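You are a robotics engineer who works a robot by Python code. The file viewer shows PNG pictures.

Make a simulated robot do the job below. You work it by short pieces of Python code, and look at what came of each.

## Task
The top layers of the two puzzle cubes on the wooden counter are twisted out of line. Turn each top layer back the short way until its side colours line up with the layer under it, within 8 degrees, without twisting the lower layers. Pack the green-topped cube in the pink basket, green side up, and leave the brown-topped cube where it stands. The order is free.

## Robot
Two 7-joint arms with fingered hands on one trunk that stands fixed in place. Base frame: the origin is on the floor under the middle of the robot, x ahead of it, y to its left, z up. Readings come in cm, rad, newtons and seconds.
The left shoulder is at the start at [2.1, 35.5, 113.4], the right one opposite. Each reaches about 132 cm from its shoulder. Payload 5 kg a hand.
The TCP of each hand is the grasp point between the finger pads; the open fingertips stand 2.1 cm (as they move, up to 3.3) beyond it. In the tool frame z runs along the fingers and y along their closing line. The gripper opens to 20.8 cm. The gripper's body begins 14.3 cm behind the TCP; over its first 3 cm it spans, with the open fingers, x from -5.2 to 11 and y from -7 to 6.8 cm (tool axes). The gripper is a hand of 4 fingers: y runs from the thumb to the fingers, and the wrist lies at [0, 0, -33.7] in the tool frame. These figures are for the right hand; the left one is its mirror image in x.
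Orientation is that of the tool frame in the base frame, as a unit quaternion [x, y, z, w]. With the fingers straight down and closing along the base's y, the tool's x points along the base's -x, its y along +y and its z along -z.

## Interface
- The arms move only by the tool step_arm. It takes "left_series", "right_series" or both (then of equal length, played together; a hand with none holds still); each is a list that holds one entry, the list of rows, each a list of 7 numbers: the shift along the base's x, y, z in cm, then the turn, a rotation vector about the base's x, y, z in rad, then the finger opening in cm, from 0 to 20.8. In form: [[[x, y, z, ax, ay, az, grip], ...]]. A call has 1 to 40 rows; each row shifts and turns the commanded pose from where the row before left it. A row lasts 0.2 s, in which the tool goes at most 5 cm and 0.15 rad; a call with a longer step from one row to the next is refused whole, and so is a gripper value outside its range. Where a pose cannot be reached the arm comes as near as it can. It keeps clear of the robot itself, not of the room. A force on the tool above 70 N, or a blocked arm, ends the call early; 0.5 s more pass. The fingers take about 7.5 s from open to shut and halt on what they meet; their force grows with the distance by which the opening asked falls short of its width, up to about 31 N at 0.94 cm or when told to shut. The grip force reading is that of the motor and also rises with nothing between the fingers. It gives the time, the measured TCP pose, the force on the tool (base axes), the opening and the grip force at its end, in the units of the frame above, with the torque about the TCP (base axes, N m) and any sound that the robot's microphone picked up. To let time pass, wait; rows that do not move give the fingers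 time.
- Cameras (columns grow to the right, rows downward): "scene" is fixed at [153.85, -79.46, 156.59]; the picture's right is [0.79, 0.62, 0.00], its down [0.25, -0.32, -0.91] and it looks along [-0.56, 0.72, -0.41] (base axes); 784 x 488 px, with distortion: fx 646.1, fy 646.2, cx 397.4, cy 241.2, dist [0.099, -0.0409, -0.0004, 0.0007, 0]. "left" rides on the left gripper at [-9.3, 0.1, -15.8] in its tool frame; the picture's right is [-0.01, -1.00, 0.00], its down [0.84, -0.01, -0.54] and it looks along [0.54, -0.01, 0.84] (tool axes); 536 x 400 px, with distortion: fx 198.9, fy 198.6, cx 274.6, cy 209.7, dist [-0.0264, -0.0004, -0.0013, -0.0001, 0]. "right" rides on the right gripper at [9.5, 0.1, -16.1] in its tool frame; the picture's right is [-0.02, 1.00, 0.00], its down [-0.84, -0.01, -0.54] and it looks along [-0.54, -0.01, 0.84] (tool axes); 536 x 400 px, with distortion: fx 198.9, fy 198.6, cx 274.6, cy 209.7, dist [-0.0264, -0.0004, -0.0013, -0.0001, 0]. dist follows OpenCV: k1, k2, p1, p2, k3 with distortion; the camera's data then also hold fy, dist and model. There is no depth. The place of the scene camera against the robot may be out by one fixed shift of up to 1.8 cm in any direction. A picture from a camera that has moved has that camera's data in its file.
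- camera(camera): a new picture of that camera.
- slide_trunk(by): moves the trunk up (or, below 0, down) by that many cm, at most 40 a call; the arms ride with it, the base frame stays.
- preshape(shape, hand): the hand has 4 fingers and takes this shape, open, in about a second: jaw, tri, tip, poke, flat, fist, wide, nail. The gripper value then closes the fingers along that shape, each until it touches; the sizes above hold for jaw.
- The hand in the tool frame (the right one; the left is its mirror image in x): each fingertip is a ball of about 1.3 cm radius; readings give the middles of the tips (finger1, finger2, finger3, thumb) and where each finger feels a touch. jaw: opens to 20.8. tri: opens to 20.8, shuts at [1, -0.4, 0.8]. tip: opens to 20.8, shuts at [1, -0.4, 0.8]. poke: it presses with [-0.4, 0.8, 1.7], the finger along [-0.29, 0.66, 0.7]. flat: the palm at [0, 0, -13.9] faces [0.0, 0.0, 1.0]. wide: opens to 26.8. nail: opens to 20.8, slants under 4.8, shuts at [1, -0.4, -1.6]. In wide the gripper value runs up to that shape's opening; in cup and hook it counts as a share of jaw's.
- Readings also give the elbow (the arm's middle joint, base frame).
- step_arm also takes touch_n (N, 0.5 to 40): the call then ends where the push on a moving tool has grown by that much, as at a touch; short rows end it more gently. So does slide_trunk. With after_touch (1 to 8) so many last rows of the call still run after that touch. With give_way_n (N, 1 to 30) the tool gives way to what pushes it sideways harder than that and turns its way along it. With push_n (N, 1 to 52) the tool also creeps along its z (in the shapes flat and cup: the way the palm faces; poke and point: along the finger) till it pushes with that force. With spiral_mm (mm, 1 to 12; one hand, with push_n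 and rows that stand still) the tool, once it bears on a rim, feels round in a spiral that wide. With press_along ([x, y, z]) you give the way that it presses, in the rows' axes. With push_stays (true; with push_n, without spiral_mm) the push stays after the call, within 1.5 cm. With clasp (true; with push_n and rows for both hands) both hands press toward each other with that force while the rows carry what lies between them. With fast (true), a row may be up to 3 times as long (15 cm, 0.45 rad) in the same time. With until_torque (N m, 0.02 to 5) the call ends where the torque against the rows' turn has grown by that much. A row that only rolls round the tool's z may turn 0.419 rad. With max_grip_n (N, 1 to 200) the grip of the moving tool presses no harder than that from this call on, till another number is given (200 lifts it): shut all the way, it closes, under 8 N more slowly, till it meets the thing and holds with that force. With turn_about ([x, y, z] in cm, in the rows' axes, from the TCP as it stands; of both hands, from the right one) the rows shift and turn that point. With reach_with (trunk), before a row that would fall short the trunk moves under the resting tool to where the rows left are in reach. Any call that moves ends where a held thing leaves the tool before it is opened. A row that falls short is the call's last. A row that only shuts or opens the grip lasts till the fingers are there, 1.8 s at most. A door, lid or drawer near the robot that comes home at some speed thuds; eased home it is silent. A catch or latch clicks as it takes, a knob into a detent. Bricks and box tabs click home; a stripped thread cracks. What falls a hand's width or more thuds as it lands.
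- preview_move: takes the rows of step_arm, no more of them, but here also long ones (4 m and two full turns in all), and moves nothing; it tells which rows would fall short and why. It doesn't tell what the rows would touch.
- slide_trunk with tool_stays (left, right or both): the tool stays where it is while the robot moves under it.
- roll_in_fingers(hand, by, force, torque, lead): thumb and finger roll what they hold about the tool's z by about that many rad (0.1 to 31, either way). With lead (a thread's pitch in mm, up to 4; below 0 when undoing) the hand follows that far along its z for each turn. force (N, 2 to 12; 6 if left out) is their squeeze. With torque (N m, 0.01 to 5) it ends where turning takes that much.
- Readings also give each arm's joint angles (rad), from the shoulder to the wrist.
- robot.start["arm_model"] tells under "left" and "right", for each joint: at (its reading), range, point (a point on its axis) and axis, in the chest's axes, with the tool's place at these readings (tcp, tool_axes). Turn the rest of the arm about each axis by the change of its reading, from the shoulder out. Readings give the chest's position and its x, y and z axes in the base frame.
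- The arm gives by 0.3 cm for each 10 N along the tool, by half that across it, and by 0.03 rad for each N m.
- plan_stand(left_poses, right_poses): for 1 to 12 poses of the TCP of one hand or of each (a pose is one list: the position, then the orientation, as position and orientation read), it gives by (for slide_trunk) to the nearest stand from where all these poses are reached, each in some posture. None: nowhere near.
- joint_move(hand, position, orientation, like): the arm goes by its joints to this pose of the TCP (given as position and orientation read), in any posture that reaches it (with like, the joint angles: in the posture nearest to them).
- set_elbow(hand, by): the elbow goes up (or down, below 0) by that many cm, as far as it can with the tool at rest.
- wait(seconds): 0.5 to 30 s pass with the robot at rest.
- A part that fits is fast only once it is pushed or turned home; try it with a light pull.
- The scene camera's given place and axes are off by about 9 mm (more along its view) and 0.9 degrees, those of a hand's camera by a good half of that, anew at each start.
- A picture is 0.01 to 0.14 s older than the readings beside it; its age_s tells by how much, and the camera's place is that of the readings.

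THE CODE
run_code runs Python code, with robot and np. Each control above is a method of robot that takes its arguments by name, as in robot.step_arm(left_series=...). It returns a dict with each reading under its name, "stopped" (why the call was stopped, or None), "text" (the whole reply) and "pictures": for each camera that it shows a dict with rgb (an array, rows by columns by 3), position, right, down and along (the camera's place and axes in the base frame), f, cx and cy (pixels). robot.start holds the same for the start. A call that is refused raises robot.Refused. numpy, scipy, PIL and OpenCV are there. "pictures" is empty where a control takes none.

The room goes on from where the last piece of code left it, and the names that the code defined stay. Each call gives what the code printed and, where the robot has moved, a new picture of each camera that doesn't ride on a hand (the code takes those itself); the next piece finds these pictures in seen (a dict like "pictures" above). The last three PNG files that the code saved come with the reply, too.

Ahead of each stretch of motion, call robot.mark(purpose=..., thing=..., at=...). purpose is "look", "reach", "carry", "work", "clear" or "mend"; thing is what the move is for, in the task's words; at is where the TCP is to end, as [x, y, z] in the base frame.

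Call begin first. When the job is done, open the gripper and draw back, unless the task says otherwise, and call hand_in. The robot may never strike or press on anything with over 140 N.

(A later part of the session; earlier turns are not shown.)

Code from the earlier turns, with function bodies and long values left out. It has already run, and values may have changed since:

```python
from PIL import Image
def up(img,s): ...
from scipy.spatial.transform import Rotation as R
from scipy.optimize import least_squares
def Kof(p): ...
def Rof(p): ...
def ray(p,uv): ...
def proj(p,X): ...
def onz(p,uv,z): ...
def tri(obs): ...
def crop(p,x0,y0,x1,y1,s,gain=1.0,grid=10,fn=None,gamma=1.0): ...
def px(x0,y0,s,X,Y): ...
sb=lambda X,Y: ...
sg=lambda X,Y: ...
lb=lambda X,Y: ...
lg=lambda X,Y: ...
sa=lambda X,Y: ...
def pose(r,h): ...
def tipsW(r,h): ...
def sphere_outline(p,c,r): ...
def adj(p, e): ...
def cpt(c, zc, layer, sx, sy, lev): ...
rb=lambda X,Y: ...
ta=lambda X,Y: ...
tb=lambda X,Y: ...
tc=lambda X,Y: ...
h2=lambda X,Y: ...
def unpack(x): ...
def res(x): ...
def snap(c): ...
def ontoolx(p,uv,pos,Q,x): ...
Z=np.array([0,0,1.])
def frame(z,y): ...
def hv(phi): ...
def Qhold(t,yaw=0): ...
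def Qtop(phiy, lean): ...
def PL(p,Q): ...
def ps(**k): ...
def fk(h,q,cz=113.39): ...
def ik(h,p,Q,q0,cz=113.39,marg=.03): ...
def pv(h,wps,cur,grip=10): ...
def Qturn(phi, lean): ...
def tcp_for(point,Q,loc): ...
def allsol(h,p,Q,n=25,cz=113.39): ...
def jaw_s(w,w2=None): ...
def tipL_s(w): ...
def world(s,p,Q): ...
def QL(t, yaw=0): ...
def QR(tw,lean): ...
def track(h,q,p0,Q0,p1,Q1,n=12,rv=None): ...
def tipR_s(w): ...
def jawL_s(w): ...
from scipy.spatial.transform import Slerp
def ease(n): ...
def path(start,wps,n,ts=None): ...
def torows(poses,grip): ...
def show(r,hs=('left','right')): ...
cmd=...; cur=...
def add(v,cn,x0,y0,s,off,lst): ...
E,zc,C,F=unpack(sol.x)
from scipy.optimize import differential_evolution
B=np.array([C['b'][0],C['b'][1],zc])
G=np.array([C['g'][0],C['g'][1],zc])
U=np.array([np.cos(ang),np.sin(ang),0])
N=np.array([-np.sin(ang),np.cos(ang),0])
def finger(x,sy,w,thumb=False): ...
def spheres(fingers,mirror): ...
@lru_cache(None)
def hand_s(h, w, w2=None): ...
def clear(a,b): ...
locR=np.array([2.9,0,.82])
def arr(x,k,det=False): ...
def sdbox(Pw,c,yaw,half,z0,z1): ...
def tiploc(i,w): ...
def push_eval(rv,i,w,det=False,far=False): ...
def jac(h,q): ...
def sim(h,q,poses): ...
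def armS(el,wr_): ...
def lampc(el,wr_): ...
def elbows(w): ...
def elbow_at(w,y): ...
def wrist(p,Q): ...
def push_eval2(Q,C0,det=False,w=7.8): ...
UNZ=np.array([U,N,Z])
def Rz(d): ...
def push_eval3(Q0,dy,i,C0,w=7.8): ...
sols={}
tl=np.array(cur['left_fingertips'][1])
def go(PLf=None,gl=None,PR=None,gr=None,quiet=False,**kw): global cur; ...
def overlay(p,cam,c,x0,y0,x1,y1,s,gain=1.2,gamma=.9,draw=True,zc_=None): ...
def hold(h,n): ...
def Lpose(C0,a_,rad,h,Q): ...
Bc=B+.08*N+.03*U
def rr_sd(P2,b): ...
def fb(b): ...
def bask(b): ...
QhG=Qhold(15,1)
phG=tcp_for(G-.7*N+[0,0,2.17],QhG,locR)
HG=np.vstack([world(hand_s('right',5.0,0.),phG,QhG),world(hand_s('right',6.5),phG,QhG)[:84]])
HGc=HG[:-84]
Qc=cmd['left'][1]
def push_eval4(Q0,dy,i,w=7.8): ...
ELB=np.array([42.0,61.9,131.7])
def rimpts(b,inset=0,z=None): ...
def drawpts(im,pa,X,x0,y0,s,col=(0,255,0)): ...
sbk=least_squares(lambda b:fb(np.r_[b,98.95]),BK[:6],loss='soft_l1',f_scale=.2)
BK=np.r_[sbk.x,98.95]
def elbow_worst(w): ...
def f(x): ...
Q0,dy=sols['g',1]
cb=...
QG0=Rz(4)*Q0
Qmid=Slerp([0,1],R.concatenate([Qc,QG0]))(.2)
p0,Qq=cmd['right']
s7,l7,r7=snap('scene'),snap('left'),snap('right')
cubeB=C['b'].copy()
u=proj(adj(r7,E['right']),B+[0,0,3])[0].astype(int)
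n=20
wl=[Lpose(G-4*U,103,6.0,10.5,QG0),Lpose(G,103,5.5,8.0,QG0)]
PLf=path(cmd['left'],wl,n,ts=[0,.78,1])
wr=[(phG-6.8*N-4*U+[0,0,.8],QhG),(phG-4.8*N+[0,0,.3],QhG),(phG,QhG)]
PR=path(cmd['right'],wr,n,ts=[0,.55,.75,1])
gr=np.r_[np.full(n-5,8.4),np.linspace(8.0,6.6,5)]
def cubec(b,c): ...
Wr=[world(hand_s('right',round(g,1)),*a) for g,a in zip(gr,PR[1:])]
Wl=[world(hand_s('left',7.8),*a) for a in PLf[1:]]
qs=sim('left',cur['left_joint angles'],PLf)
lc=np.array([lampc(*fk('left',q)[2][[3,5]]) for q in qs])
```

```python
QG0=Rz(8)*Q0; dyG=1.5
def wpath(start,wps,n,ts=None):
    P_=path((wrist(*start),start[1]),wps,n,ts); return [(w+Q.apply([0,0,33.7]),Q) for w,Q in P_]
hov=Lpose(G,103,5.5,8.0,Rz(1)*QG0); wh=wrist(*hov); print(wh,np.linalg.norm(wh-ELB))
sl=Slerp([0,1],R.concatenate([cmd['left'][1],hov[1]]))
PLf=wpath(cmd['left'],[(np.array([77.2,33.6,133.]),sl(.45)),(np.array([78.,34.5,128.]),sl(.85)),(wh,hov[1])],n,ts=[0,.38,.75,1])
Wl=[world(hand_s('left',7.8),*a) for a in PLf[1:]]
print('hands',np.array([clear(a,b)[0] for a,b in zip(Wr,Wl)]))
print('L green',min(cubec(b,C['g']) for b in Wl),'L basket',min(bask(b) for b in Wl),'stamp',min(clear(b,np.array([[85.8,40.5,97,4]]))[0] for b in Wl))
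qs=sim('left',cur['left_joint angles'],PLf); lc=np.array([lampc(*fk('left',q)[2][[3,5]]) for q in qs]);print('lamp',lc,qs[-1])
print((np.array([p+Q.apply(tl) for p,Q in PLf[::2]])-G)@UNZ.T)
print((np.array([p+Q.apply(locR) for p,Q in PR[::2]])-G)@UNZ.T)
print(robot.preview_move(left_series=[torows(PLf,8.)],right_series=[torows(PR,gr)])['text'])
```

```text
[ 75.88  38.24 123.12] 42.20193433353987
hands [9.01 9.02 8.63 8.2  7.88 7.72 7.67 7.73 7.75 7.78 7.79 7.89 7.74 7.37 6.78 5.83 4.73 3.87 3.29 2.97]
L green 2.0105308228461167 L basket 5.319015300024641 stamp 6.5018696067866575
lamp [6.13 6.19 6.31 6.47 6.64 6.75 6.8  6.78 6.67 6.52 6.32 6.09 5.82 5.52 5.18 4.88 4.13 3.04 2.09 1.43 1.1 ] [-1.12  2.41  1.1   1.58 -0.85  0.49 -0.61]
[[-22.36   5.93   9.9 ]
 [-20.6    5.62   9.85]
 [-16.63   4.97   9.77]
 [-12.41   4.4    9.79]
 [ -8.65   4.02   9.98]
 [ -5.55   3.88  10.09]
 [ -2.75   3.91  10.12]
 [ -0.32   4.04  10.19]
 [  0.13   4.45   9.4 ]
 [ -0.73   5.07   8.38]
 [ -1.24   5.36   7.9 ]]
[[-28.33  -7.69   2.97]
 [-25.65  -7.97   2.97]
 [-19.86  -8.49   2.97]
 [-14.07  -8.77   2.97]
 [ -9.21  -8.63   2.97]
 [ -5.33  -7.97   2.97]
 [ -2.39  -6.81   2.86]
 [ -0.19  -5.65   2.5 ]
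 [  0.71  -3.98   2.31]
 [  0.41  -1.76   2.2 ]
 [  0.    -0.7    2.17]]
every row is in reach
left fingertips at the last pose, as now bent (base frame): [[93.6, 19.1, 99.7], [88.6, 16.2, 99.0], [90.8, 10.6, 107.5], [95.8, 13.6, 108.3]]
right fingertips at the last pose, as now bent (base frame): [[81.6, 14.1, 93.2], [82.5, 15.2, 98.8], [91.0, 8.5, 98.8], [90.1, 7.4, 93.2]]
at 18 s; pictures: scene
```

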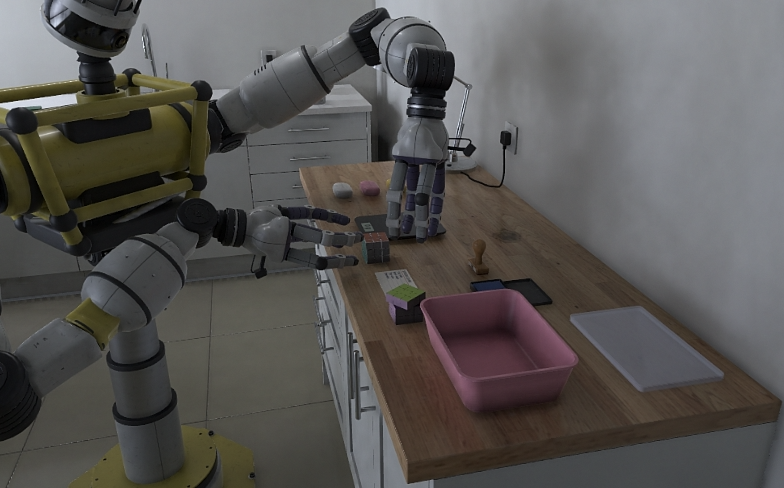

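```python
from scipy.optimize import brentq
QG1=Rz(9)*Q0
axp=np.cross(QG1.apply([0,0,-1]),Z);axp/=np.linalg.norm(axp)
def LposeG(C0,a_,rad,h,D=45.7,yaw=0):
    g=lambda t:Lpose(C0,a_,rad,h,R.from_rotvec(axp*t)*Rz(yaw)*QG1)
    t=brentq(lambda t:np.linalg.norm(wrist(*g(t))-ELB)-D,-.15,.7); return g(t)
for a_,rad,h,yw in ((103,5.6,8,-3),(103,5.2,4.1,-3),(98,4.55,4.1,-3),(80,4.55,4.1,-1.5),(64,4.55,4.1,0),(68,5.5,5,0)):
    w=LposeG(G,a_,rad,h,yaw=yw);b=world(hand_s('left',7.8),*w);m=np.ones(len(b),bool); m[38:42]=False
    cg=C['g'].copy();cg[4]=cg[3]+np.radians(np.clip(a_-63,0,35))
    print(a_,h,wrist(*w),round(np.degrees((w[1]*QG1.inv()).magnitude()),1),'hand',round(clear(HGc,b)[0],2),round(clear(HG,b)[0],2),'cube',round(cubec(b[m],cg),2),'bask',round(bask(b),2),'low',round((b[:,2]-b[:,3]).min()-zc,2))
hov=LposeG(G,103,5.7,8.0,yaw=-3); wh=wrist(*hov)
sl=Slerp([0,1],R.concatenate([cmd['left'][1],hov[1]]))
PLf=wpath(cmd['left'],[(np.array([77.5,34.2,133.]),sl(.5)),(wh,hov[1])],n,ts=[0,.5,1])
Wl=[world(hand_s('left',7.8),*a) for a in PLf[1:]]
Ph=G-.7*N+[0,0,2.13]; phG=tcp_for(Ph,QhG,locR)
def bez(ps_,t):
    ps_=np.array(ps_,float)
    while len(ps_)>1: ps_=ps_[:-1]*(1-t)+ps_[1:]*t
    return ps_[0]
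slr=Slerp([0,1],R.concatenate([cmd['right'][1],QhG]))
PR=[(bez([cmd['right'][0],phG-8*N-8*U+[0,0,.8],phG-9*N+[0,0,.8],phG-7*N,phG],t),slr(min(1,t*1.4))) for t in np.clip(ease(n),0,1)]
Wr=[world(hand_s('right',round(g,1)),*a) for g,a in zip(gr,PR[1:])]
print('R green',np.array([cubec(b,C['g']) for b in Wr]));print('R brown',min(cubec(b,cubeB) for b in Wr),'R basket',min(bask(b) for b in Wr))
print('hands',np.array([clear(a,b)[0] for a,b in zip(Wr,Wl)]))
print('L green',min(cubec(b,C['g']) for b in Wl),'L basket',min(bask(b) for b in Wl),'stamp',min(clear(b,np.array([[85.8,40.5,97,4]]))[0] for b in Wl))
qs=sim('left',cur['left_joint angles'],PLf); lc=np.array([lampc(*fk('left',q)[2][[3,5]]) for q in qs]);print('lamp',lc,qs[-1])
print((np.array([p+Q.apply(tl) for p,Q in PLf[::4]])-G)@UNZ.T)
print(robot.preview_move(left_series=[torows(PLf,8.)],right_series=[torows(PR,gr)])['text'])
```

```text
103 8 [ 79.22  35.91 126.49] 8.8 hand 2.15 2.15 cube 3.87 bask 5.75 low 6.63
103 4.1 [ 78.54  36.27 121.88] 7.1 hand 1.84 1.52 cube 2.09 bask 3.71 low 2.72
98 4.1 [ 78.22  36.04 121.31] 5.8 hand 1.7 1.54 cube 1.47 bask 3.76 low 2.72
80 4.1 [ 77.81  36.11 119.84] 2.1 hand 2.3 2.02 cube 1.36 bask 3.55 low 2.55
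64 4.1 [ 77.11  35.87 118.35] 1.9 hand 2.46 2.38 cube 0.88 bask 2.52 low 2.34
68 5 [ 77.92  36.43 119.49] 1.4 hand 2.64 2.64 cube 1.88 bask 2.45 low 3.27
R green [16.86 15.04 12.42  9.52  6.81  4.96  3.76  2.79  2.68  3.06  3.39  3.34  3.02  2.6   2.09  1.42  0.95  0.83  0.54  0.42]
R brown 3.745799399293901 R basket 2.0195710956369988
hands [9.01 8.17 7.11 6.34 6.2  6.45 6.86 7.27 7.61 7.83 7.91 7.84 7.63 7.05 6.34 5.54 4.68 4.03 3.53 3.2 ]
L green 2.1609624255835858 L basket 5.770755222890972 stamp 6.488533705922391
lamp [6.13 6.17 6.26 6.36 6.46 6.54 6.58 6.59 6.59 6.56 6.52 6.45 6.33 6.18 5.98 5.76 5.52 5.5  5.47 5.45 5.37] [-1.12  2.49  1.12  1.45 -0.83  0.7  -0.63]
[[-22.36   5.93   9.9 ]
 [-18.49   5.36   9.84]
 [-12.8    4.81   9.58]
 [ -7.73   4.61   9.37]
 [ -3.5    5.03   8.57]
 [ -1.28   5.55   7.9 ]]
every row is in reach
left fingertips at the last pose, as now bent (base frame): [[93.9, 18.9, 99.6], [88.7, 16.4, 99.1], [91.2, 9.7, 106.6], [96.5, 12.3, 107.3]]
right fingertips at the last pose, as now bent (base frame): [[81.6, 14.1, 93.1], [82.5, 15.2, 98.8], [91.0, 8.5, 98.8], [90.1, 7.4, 93.1]]
at 18 s; pictures: scene
```

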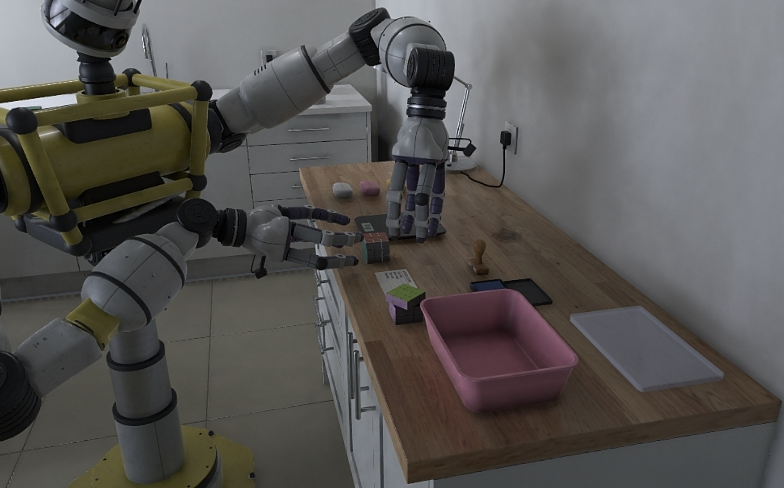

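```python
gr=np.r_[np.full(n-4,8.4),np.linspace(8.0,6.9,4)]
robot.mark(purpose='reach',thing='green-topped cube',at=[float(v) for v in phG])
go(PLf,8.0,PR,gr)
s8,l8,r8=snap('scene'),snap('left'),snap('right'); rd8=cur
print((tipsW(cur,'right')-G)@UNZ.T); print((tipsW(cur,'left')-G)@UNZ.T)
def view(p,cam,c,half,s,fn,**k):
    u=proj(adj(p,E[cam]),[c[0],c[1],k.get('zc_',zc)+2.8])[0].astype(int); x0=max(0,u[0]-half);y0=max(0,u[1]-half); print(fn,'x0,y0,s',x0,y0,s)
    Image.fromarray(overlay(p,cam,c,x0,y0,u[0]+half,u[1]+half,s,**k)).save(fn)
view(l8,'left',C['g'],55,10,'b.png');view(r8,'right',C['g'],55,10,'c.png')
```

```text
stopped: None clock 22.2
  left_position: [92.16, 14.83, 103.69]
  left_orientation: [-0.19, 0.896, -0.378, 0.132]
  left_force: [0.8, 0.5, -0.5]
  left_torque: [-0.01, 0.02, -0.04]
  left_grip_width: 7.94
  left_finger_force: 0.0
  left_shape: jaw
  left_fingertips: [[-2.92, 5.16, 0.85], [2.9, 5.1, 0.93], [2.88, -5.2, 0.92], [-3.07, -5.34, 0.79]]
  left_joint angles: [-1.126, 2.491, 1.136, 1.449, -0.836, 0.702, -0.639]
  left_elbow: [41.27, 63.74, 130.4]
  right_position: [85.71, 10.67, 96.11]
  right_orientation: [-0.347, 0.714, 0.268, 0.546]
  right_force: [-0.7, 0.3, -0.3]
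  right_torque: [-0.03, 0.0, -0.02]
  right_grip_width: 6.77
  right_finger_force: 0.1
  right_shape: tip
  right_fingertips: [[2.82, 4.74, 0.88], [-2.93, 4.64, 0.82], [-2.91, -4.7, 0.93], [2.82, -4.69, 0.88]]
  right_joint angles: [1.222, 0.51, -1.29, 1.785, -2.473, 0.518, 2.21]
  right_elbow: [45.72, -57.24, 98.26]
  left joints allow a turn about the tool's z of: [2.443, -3.84]
  right joints allow a turn about the tool's z of: [1.92, -5.934]
  chest position: [0.14, 0.06, 113.44]
left err [-0.03 -0.08  0.1 ] [-0.05 -0.06 -0.3 ]
right err [ 0.05  0.01 -0.08] [0.07 0.22 0.41]
lamp 5.3
[[-4.72 -0.71  2.12]
 [-4.63  0.74  7.69]
 [ 4.7   1.07  7.61]
 [ 4.71 -0.47  2.09]]
[[ 1.1  10.82  8.58]
 [-1.2   5.5   8.02]
 [ 4.92  1.98 15.53]
 [ 7.35  7.36 16.28]]
b.png x0,y0,s 177 171 10
c.png x0,y0,s 221 123 10
at 22 s; pictures: scene, b.png, c.png
```

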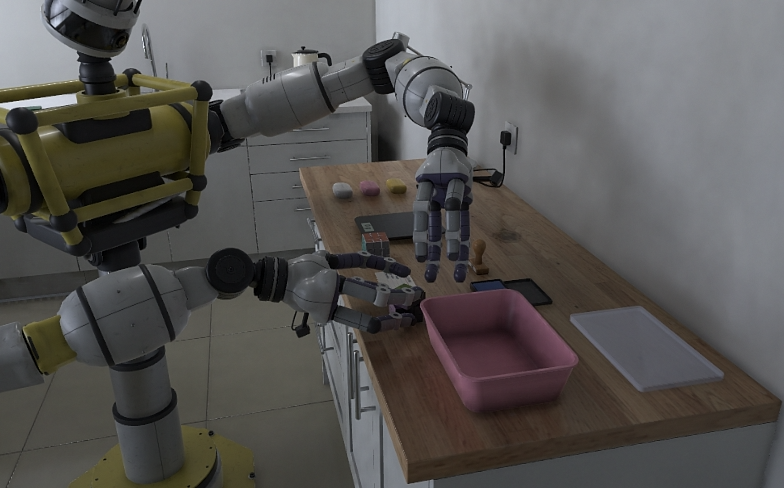

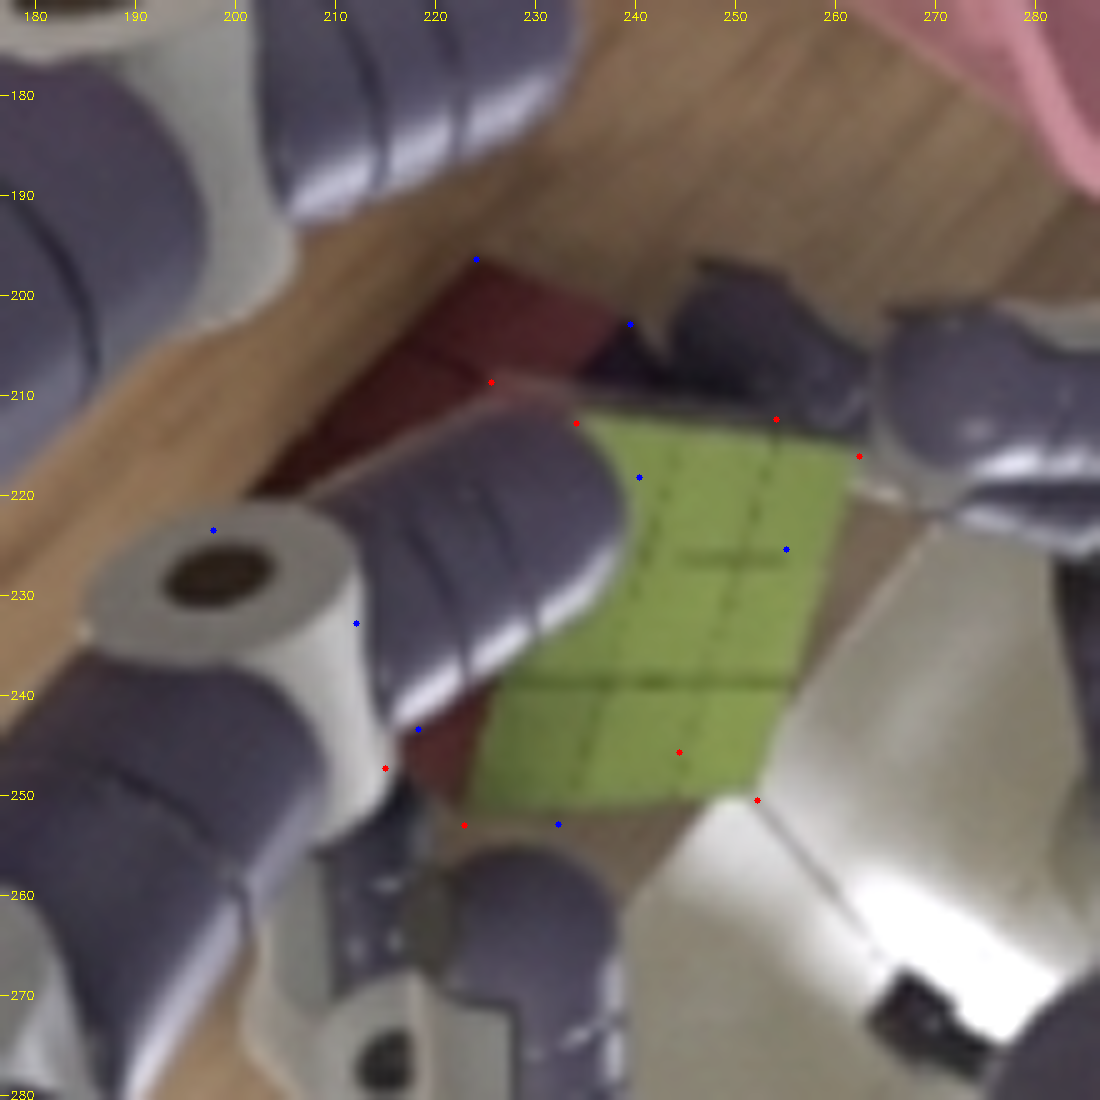

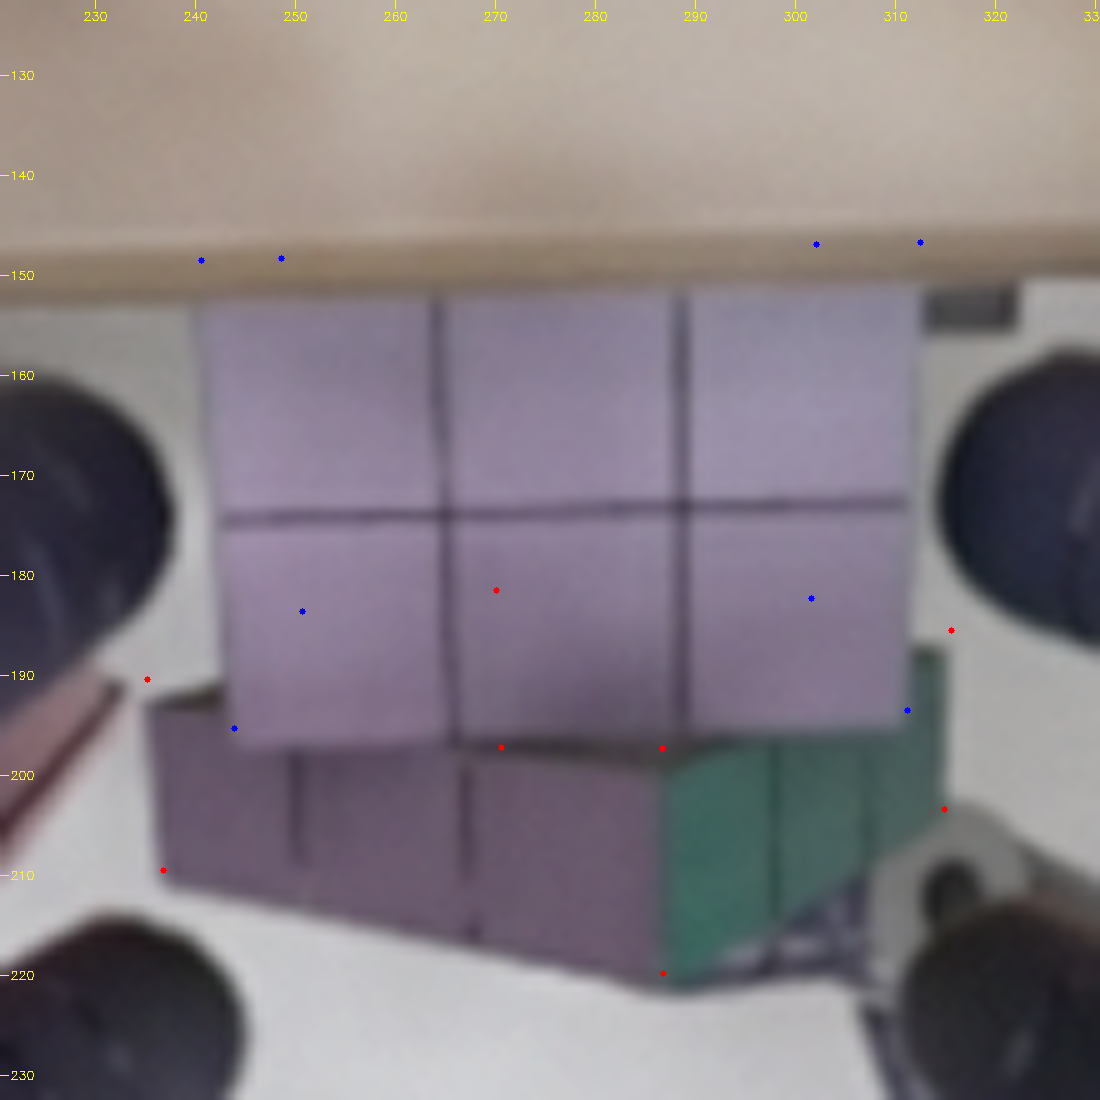

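```python
errL=np.array([-.02,-.07,.1])
n=10
PLf=path(cmd['left'],[LposeG(G,103,5.3,4.9,yaw=-3),LposeG(G,100,4.8,4.2,yaw=-3)],n,ts=[0,.7,1])
PR=path(cmd['right'],[(phG+[0,0,.27],QhG)],2); PR+= [PR[-1]]*(n-2)
gr=np.r_[6.6,6.1,5.6,5.1,4.6,4.1,3.6,3.6,3.6,3.6]
robot.mark(purpose='reach',thing='green-topped cube',at=[float(v) for v in PLf[-1][0]])
go(PLf,8.0,PR,gr)
s9,l9,r9=snap('scene'),snap('left'),snap('right'); rd9=cur
print((tipsW(cur,'right')-G)@UNZ.T); print((tipsW(cur,'left')-G)@UNZ.T)
view(l9,'left',C['g'],55,10,'b.png');view(r9,'right',C['g'],55,10,'c.png')
```

```text
stopped: None clock 24.7
  left_position: [91.91, 14.17, 100.13]
  left_orientation: [-0.188, 0.886, -0.398, 0.142]
  left_force: [0.2, 0.2, 1.0]
  left_torque: [-0.02, -0.01, -0.03]
  left_grip_width: 7.94
  left_finger_force: 0.1
  left_shape: jaw
  left_fingertips: [[-2.92, 5.16, 0.85], [2.9, 5.1, 0.93], [2.88, -5.2, 0.92], [-3.07, -5.34, 0.79]]
  left_joint angles: [-1.138, 2.48, 1.07, 1.503, -0.787, 0.571, -0.695]
  left_elbow: [41.1, 64.37, 129.33]
  right_position: [85.78, 10.66, 96.33]
  right_orientation: [-0.346, 0.714, 0.267, 0.547]
  right_force: [-0.5, 0.6, -0.2]
  right_torque: [0.02, -0.01, 0.04]
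  right_grip_width: 4.46
  right_finger_force: 25.2
  right_shape: tip
  right_fingertips: [[2.87, 3.78, 0.7], [-2.94, 1.09, 0.0], [-2.86, -0.96, -0.03], [2.89, -3.7, 0.79]]
  right_touch: [[2.99, 2.79, 0.75], -, -, [3.02, -2.81, 0.83]]
  right_joint angles: [1.222, 0.508, -1.286, 1.785, -2.473, 0.524, 2.21]
  right_elbow: [45.93, -57.09, 98.53]
  left joints allow a turn about the tool's z of: [2.269, -3.84]
  right joints allow a turn about the tool's z of: [1.92, -5.934]
  chest position: [0.1, 0.08, 113.47]
left err [ 0.   -0.07  0.2 ] [-0.1  -0.25 -0.16]
right err [ 0.12 -0.   -0.13] [0.09 0.13 0.23]
lamp 4.6
[[-3.69 -0.82  2.34]
 [-1.    0.07  8.12]
 [ 1.05  0.06  8.05]
 [ 3.78 -0.57  2.27]]
[[ 1.51 10.1   4.91]
 [-0.74  4.76  4.31]
 [ 5.01  1.35 12.14]
 [ 7.4   6.75 12.94]]
b.png x0,y0,s 187 181 10
c.png x0,y0,s 222 121 10
at 25 s; pictures: scene, b.png, c.png
```

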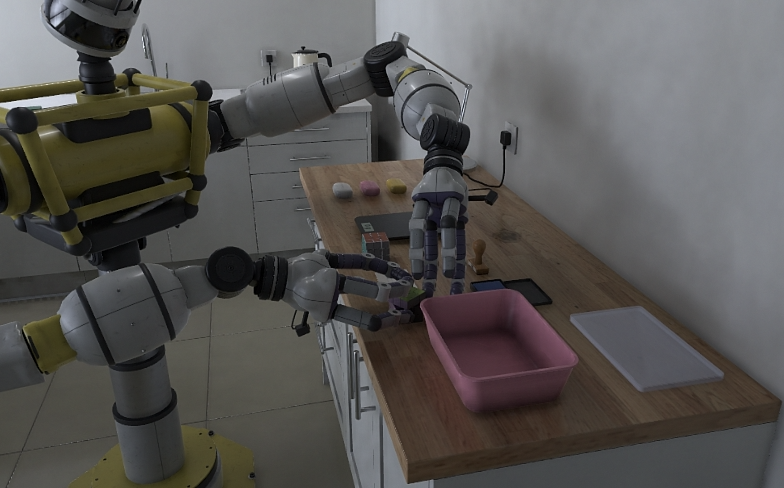

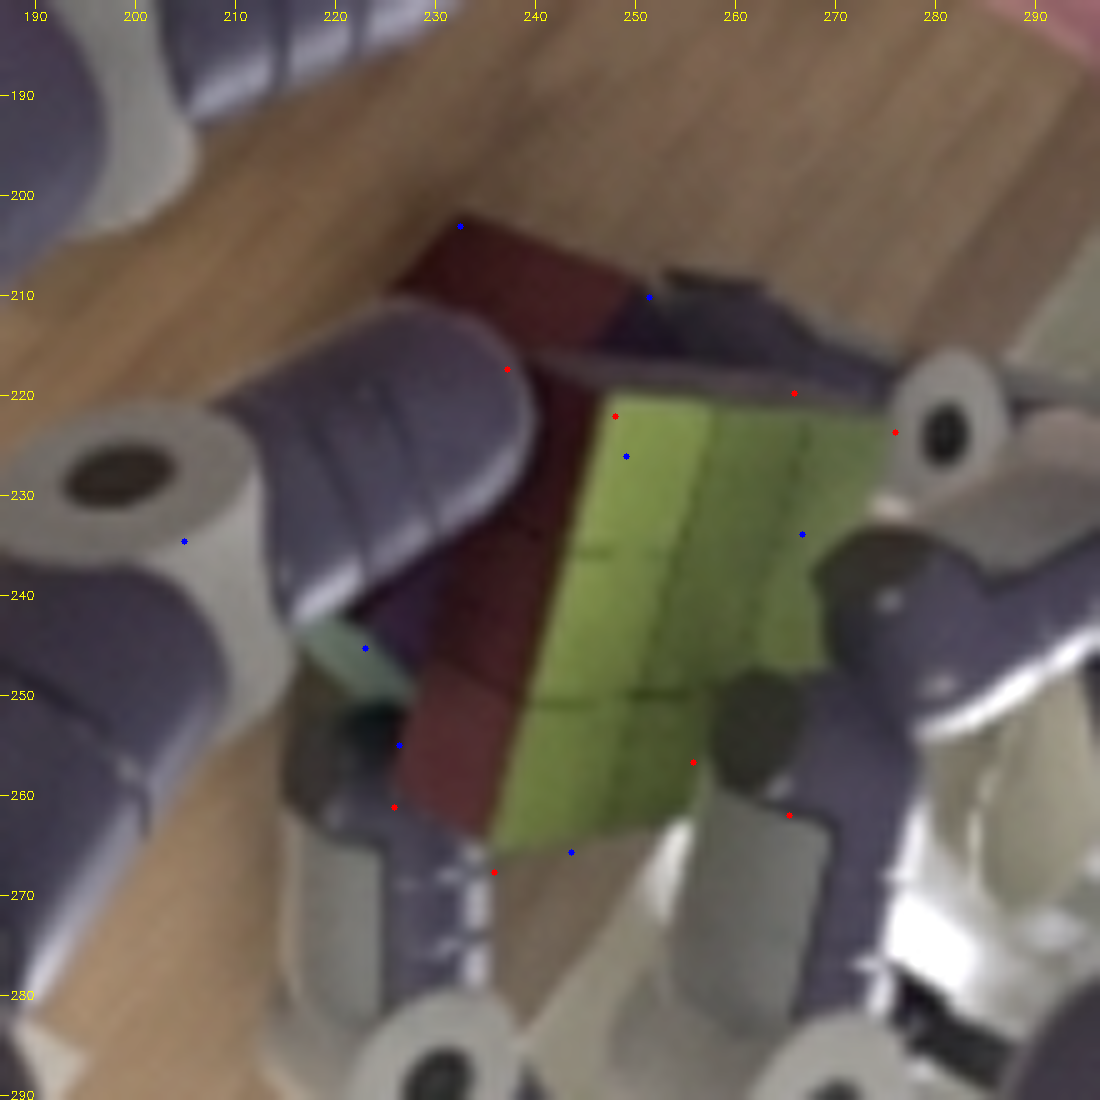

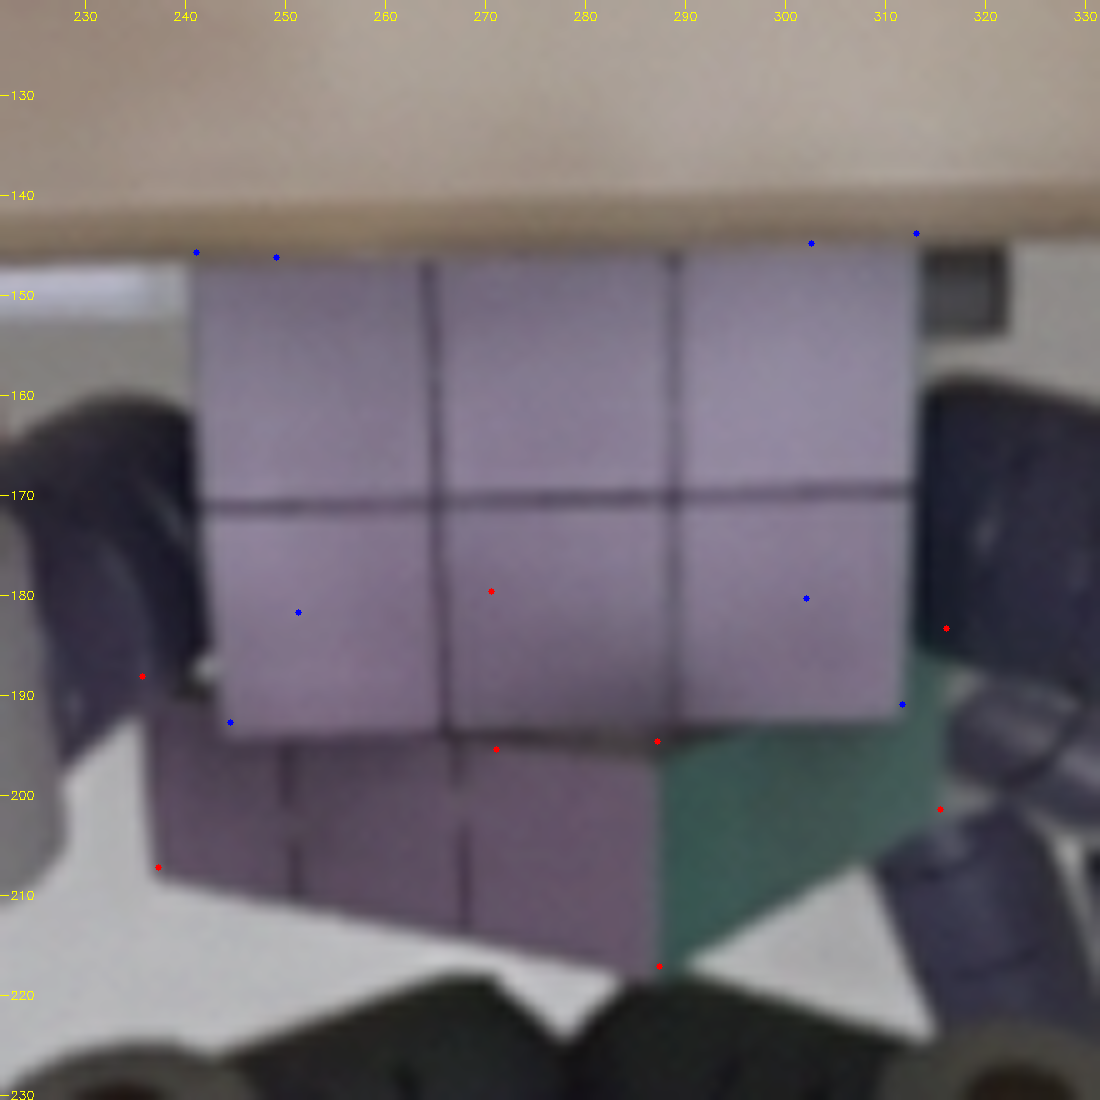

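```python
Gc=G+.07*U+.05*N
n=10; s=ease(n)
PLf=[cmd['left']]+[LposeG(Gc,100+(64-100)*u,4.47+.25*max(0,1-u*12),4.2,D=45.7+.3*u,yaw=-3*(1-u)) for u in s[1:]]
robot.mark(purpose='work',thing='top layer of the green-topped cube',at=[float(v) for v in PLf[-1][0]])
go(PLf,8.0,touch_n=16)
s10,l10,r10=snap('scene'),snap('left'),snap('right'); rd10=cur
print((tipsW(cur,'right')-G)@UNZ.T); print((tipsW(cur,'left')-G)@UNZ.T)
cubeG=C['g'].copy();cubeG[4]=cubeG[3];cubeG[:2]=Gc[:2]
view(l10,'left',cubeG,55,10,'b.png');view(r10,'right',cubeG,55,10,'c.png')
```

```text
stopped: None clock 27.2
  left_position: [93.45, 12.56, 100.34]
  left_orientation: [-0.204, 0.859, -0.438, 0.171]
  left_force: [0.7, 0.1, -0.5]
  left_torque: [0.0, 0.0, 0.0]
  left_grip_width: 7.94
  left_finger_force: 0.0
  left_shape: jaw
  left_fingertips: [[-2.92, 5.16, 0.85], [2.93, 5.28, 0.92], [2.88, -5.2, 0.92], [-3.07, -5.34, 0.79]]
  left_joint angles: [-1.162, 2.475, 1.066, 1.538, -0.799, 0.417, -0.665]
  left_elbow: [41.48, 64.32, 128.27]
  right_position: [85.78, 10.64, 96.33]
  right_orientation: [-0.346, 0.714, 0.267, 0.547]
  right_force: [-0.7, -0.2, 0.3]
  right_torque: [0.02, 0.0, 0.0]
  right_grip_width: 4.46
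  right_finger_force: 25.1
  right_shape: tip
  right_fingertips: [[2.87, 3.78, 0.7], [-2.94, 1.09, 0.0], [-2.86, -0.96, -0.03], [2.89, -3.7, 0.79]]
  right_touch: [[2.95, 2.79, 0.72], -, -, [3.02, -2.81, 0.86]]
  right_joint angles: [1.22, 0.508, -1.286, 1.785, -2.473, 0.524, 2.21]
  right_elbow: [45.93, -57.09, 98.53]
  left joints allow a turn about the tool's z of: [2.269, -4.014]
  chest position: [0.09, 0.08, 113.47]
left err [0.02 0.04 0.12] [ 0.05 -0.1  -0.26]
right err [ 0.12 -0.02 -0.13] [0.09 0.13 0.23]
lamp 4.7
[[-3.68 -0.83  2.34]
 [-0.99  0.05  8.12]
 [ 1.06  0.05  8.05]
 [ 3.8  -0.59  2.27]]
[[ 3.96  9.66  4.91]
 [ 1.93  4.23  4.1 ]
 [ 7.12  1.3  12.72]
 [ 9.14  6.83 13.59]]
b.png x0,y0,s 169 197 10
c.png x0,y0,s 221 121 10
at 27 s; pictures: scene, b.png, c.png
```

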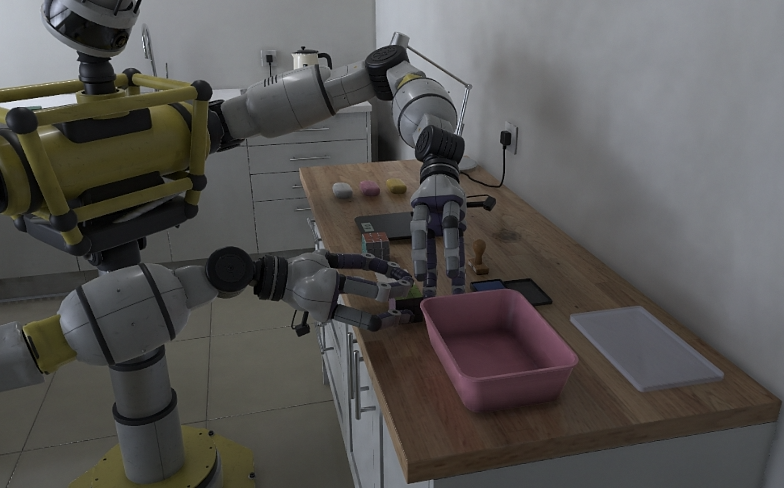

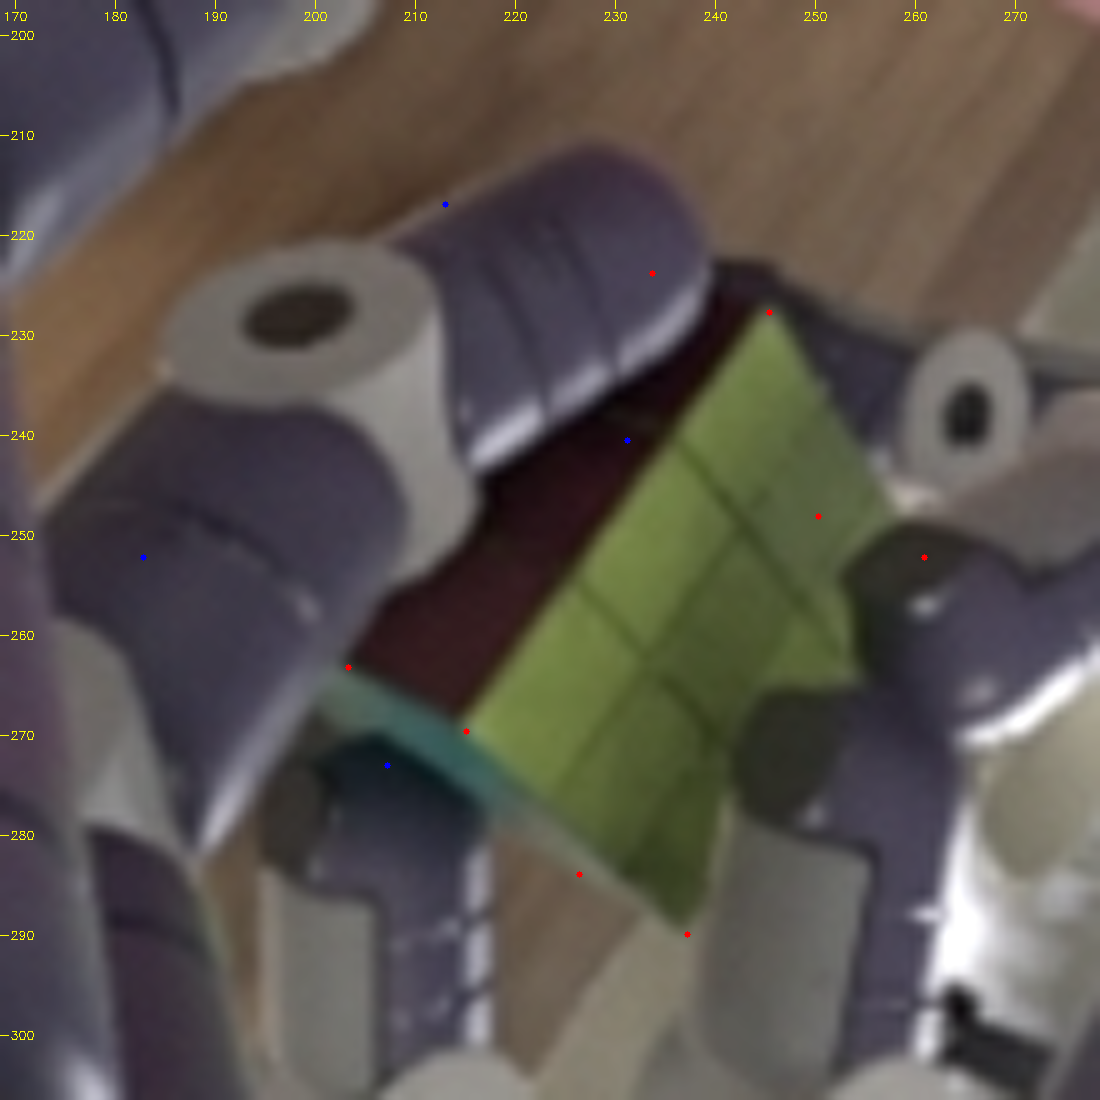

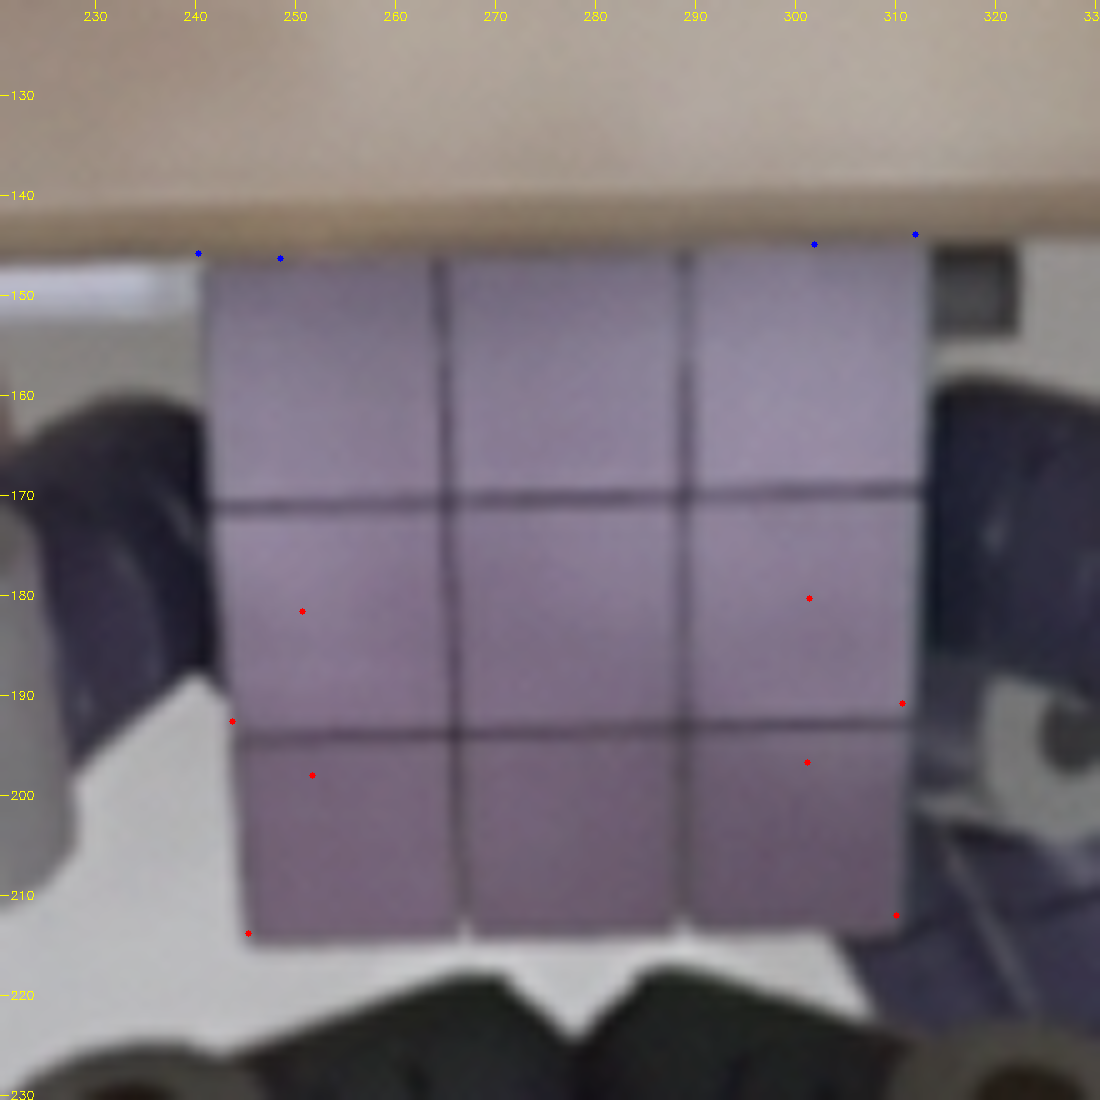

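```python
def densify(P_,step=.7):
    return np.vstack([np.linspace(P_[i],P_[i+1],max(2,int(np.linalg.norm(P_[i+1]-P_[i])/step)+1))[:-1] for i in range(len(P_)-1)])
BP=np.vstack([densify(rimpts(BK,2*(1-t),zc+t*(BK[6]-zc))[::3]) for t in (1,.8,.6,.3,0)]); BP=np.c_[BP,np.full(len(BP),.2)]
QgG=Qhold(45,.3); Gp=G+.03*U+[0,0,4.35]; pgG=tcp_for(Gp,QgG,locR)
n=16
w0=LposeG(Gc,72,5.7,5.2,D=45.9)
Qend=Slerp([0,1],R.concatenate([cmd['left'][1],Qc]))(.8); sl=Slerp([0,1],R.concatenate([w0[1],Qend]))
PLf=wpath(cmd['left'],[(wrist(*w0),w0[1]),(np.array([79.,35.8,128.]),sl(.3)),(np.array([76.,34.,143.]),Qend)],n,ts=[0,.1,.42,1])
PR=hold('right',7)+path(cmd['right'],[(pgG,QgG)],9)[1:]
gr=np.r_[3.6,3.6,5.5,6.1,6.6,np.full(n-5,6.8)]
Wl=[world(hand_s('left',7.8),*a) for a in PLf[1:]]; Wr=[world(hand_s('right',max(5.,round(g,1))),*a) for g,a in zip(gr,PR[1:])]
print('hands',np.array([clear(a,b)[0] for a,b in zip(Wr,Wl)]))
print('L green',np.array([cubec(b,cubeG) for b in Wl]),'L basket',min(clear(b,BP)[0] for b in Wl),'stamp',min(clear(b,np.array([[85.8,40.5,97,4]]))[0] for b in Wl),'brown',min(cubec(b,cubeB) for b in Wl))
print('R green',np.array([cubec(b,cubeG) for b in Wr]),'R basket',np.array([clear(b,BP)[0] for b in Wr]))
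qs=sim('left',cur['left_joint angles'],PLf); lc=np.array([lampc(*fk('left',q)[2][[3,5]]) for q in qs]);print('lamp',lc,qs[-1],PLf[-1][0])
print(robot.preview_move(left_series=[torows(PLf,8.)],right_series=[torows(PR,gr)])['text'])
Kc=np.r_[BK[:2],zc]-.4*N; pK=pgG+(Kc-G)
print(pv('right',[(pgG,QgG),(pgG+[0,0,11],QgG),(pK+[0,0,9],QgG),(pK,QgG)],cur,4))
print('in basket',[round(clear(world(hand_s('right',8.),pK+[0,0,dz],QgG),BP)[0],2) for dz in (0.3,2,5,9)])
```

```text
hands [2.57 3.16 3.52 3.47 3.65 3.53 3.11 2.98 3.46 4.63 5.52 4.77 4.13 3.97 4.27 4.54]
L green [ 0.37  1.02  1.49  1.73  1.95  2.33  2.91  4.02  5.73  7.84  9.72 10.85 12.31 13.37 14.23 14.7 ] L basket 2.93824591690428 stamp 8.14209683526029 brown 11.891230089756437
R green [-0.38 -0.38 -0.13  0.17  0.42  0.52  0.52  0.53  0.53  0.53  0.54  0.55  0.55  0.56  0.56  0.56] R basket [1.8  1.8  1.71 1.62 1.5  1.44 1.44 1.36 1.19 0.99 0.82 0.73 0.76 0.8  0.85 0.89]
lamp [5.17 5.16 5.13 5.33 5.92 6.6  6.66 7.32 7.43 7.53 7.63 7.75 7.89 8.04 8.16 8.25 8.3 ] [-0.93  2.54  1.15  1.41 -0.92  1.41 -0.47] [ 78.58  25.64 110.46]
every row is in reach
left fingertips at the last pose, as now bent (base frame): [[79.3, 31.1, 108.3], [73.9, 29.0, 108.4], [77.9, 19.7, 111.1], [83.4, 21.9, 111.1]]
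right fingertips at the last pose, as now bent (base frame): [[83.3, 13.6, 95.5], [87.6, 14.7, 100.1], [89.3, 13.3, 100.1], [89.1, 8.9, 95.4]]
every row is in reach
right fingertips at the last pose, as now bent (base frame): [[105.4, 7.7, 95.6], [109.8, 8.8, 100.2], [111.4, 7.5, 100.2], [111.3, 3.0, 95.6]]
in basket [np.float64(2.41), np.float64(3.61), np.float64(5.25), np.float64(7.92)]
at 27 s; pictures: scene
```

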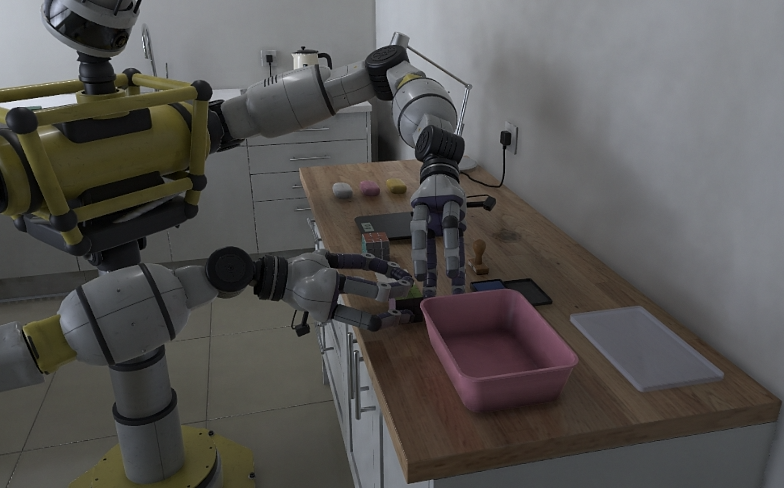

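```python
im=crop(l10,230,60,480,280,4,gain=1.2,grid=50);drawpts(im,adj(l10,E['left']),densify(rimpts(BK)),230,60,4);Image.fromarray(im).save('b.png')
im=crop(r10,60,120,330,280,4,gain=1.2,grid=50);drawpts(im,adj(r10,E['right']),densify(rimpts(BK)),60,120,4);Image.fromarray(im).save('c.png')
for wend in ([72,33,143.],[69,33,143.],[66,33,143.]):
    PLf=wpath(cmd['left'],[(wrist(*w0),w0[1]),(np.array([78.6,35.3,128.]),sl(.3)),(np.array(wend),Qend)],n,ts=[0,.1,.4,1])
    Wl=[world(hand_s('left',7.8),*a) for a in PLf[1:]]
    qs=sim('left',cur['left_joint angles'],PLf); lc=np.array([lampc(*fk('left',q)[2][[3,5]]) for q in qs]);print('lamp',lc,qs[-1],PLf[-1][0])
    print('hands',min(clear(a,b)[0] for a,b in zip(Wr,Wl)),'lifted',clear(Wl[-1],world(hand_s('right',5.),pgG+[0,0,11],QgG))[0])
```

```text
lamp [5.17 5.16 5.16 5.33 5.95 6.74 6.82 6.92 7.03 7.55 7.76 7.99 8.32 8.75 9.1  9.26 9.35] [-0.8   2.53  1.    1.53 -0.82  1.32 -0.46] [ 74.58  24.64 110.46]
hands 2.284171509939382 lifted 1.9915408594800956
lamp [5.17 5.16 5.16 5.33 5.95 6.74 6.82 6.92 7.47 7.63 7.88 8.18 8.49 8.72 8.86 8.9  8.91] [-0.73  2.52  0.95  1.62 -0.79  1.28 -0.44] [ 71.58  24.64 110.46]
hands 2.236847062015239 lifted 2.5046398949385886
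lamp [5.17 5.16 5.16 5.33 5.95 6.74 6.82 6.92 7.46 7.69 7.93 8.13 8.29 8.32 8.23 8.22 8.24] [-0.68  2.49  0.92  1.7  -0.78  1.25 -0.41] [ 68.58  24.64 110.46]
hands 2.1914219471827234 lifted 4.152952585162279
at 27 s; pictures: b.png, c.png
```

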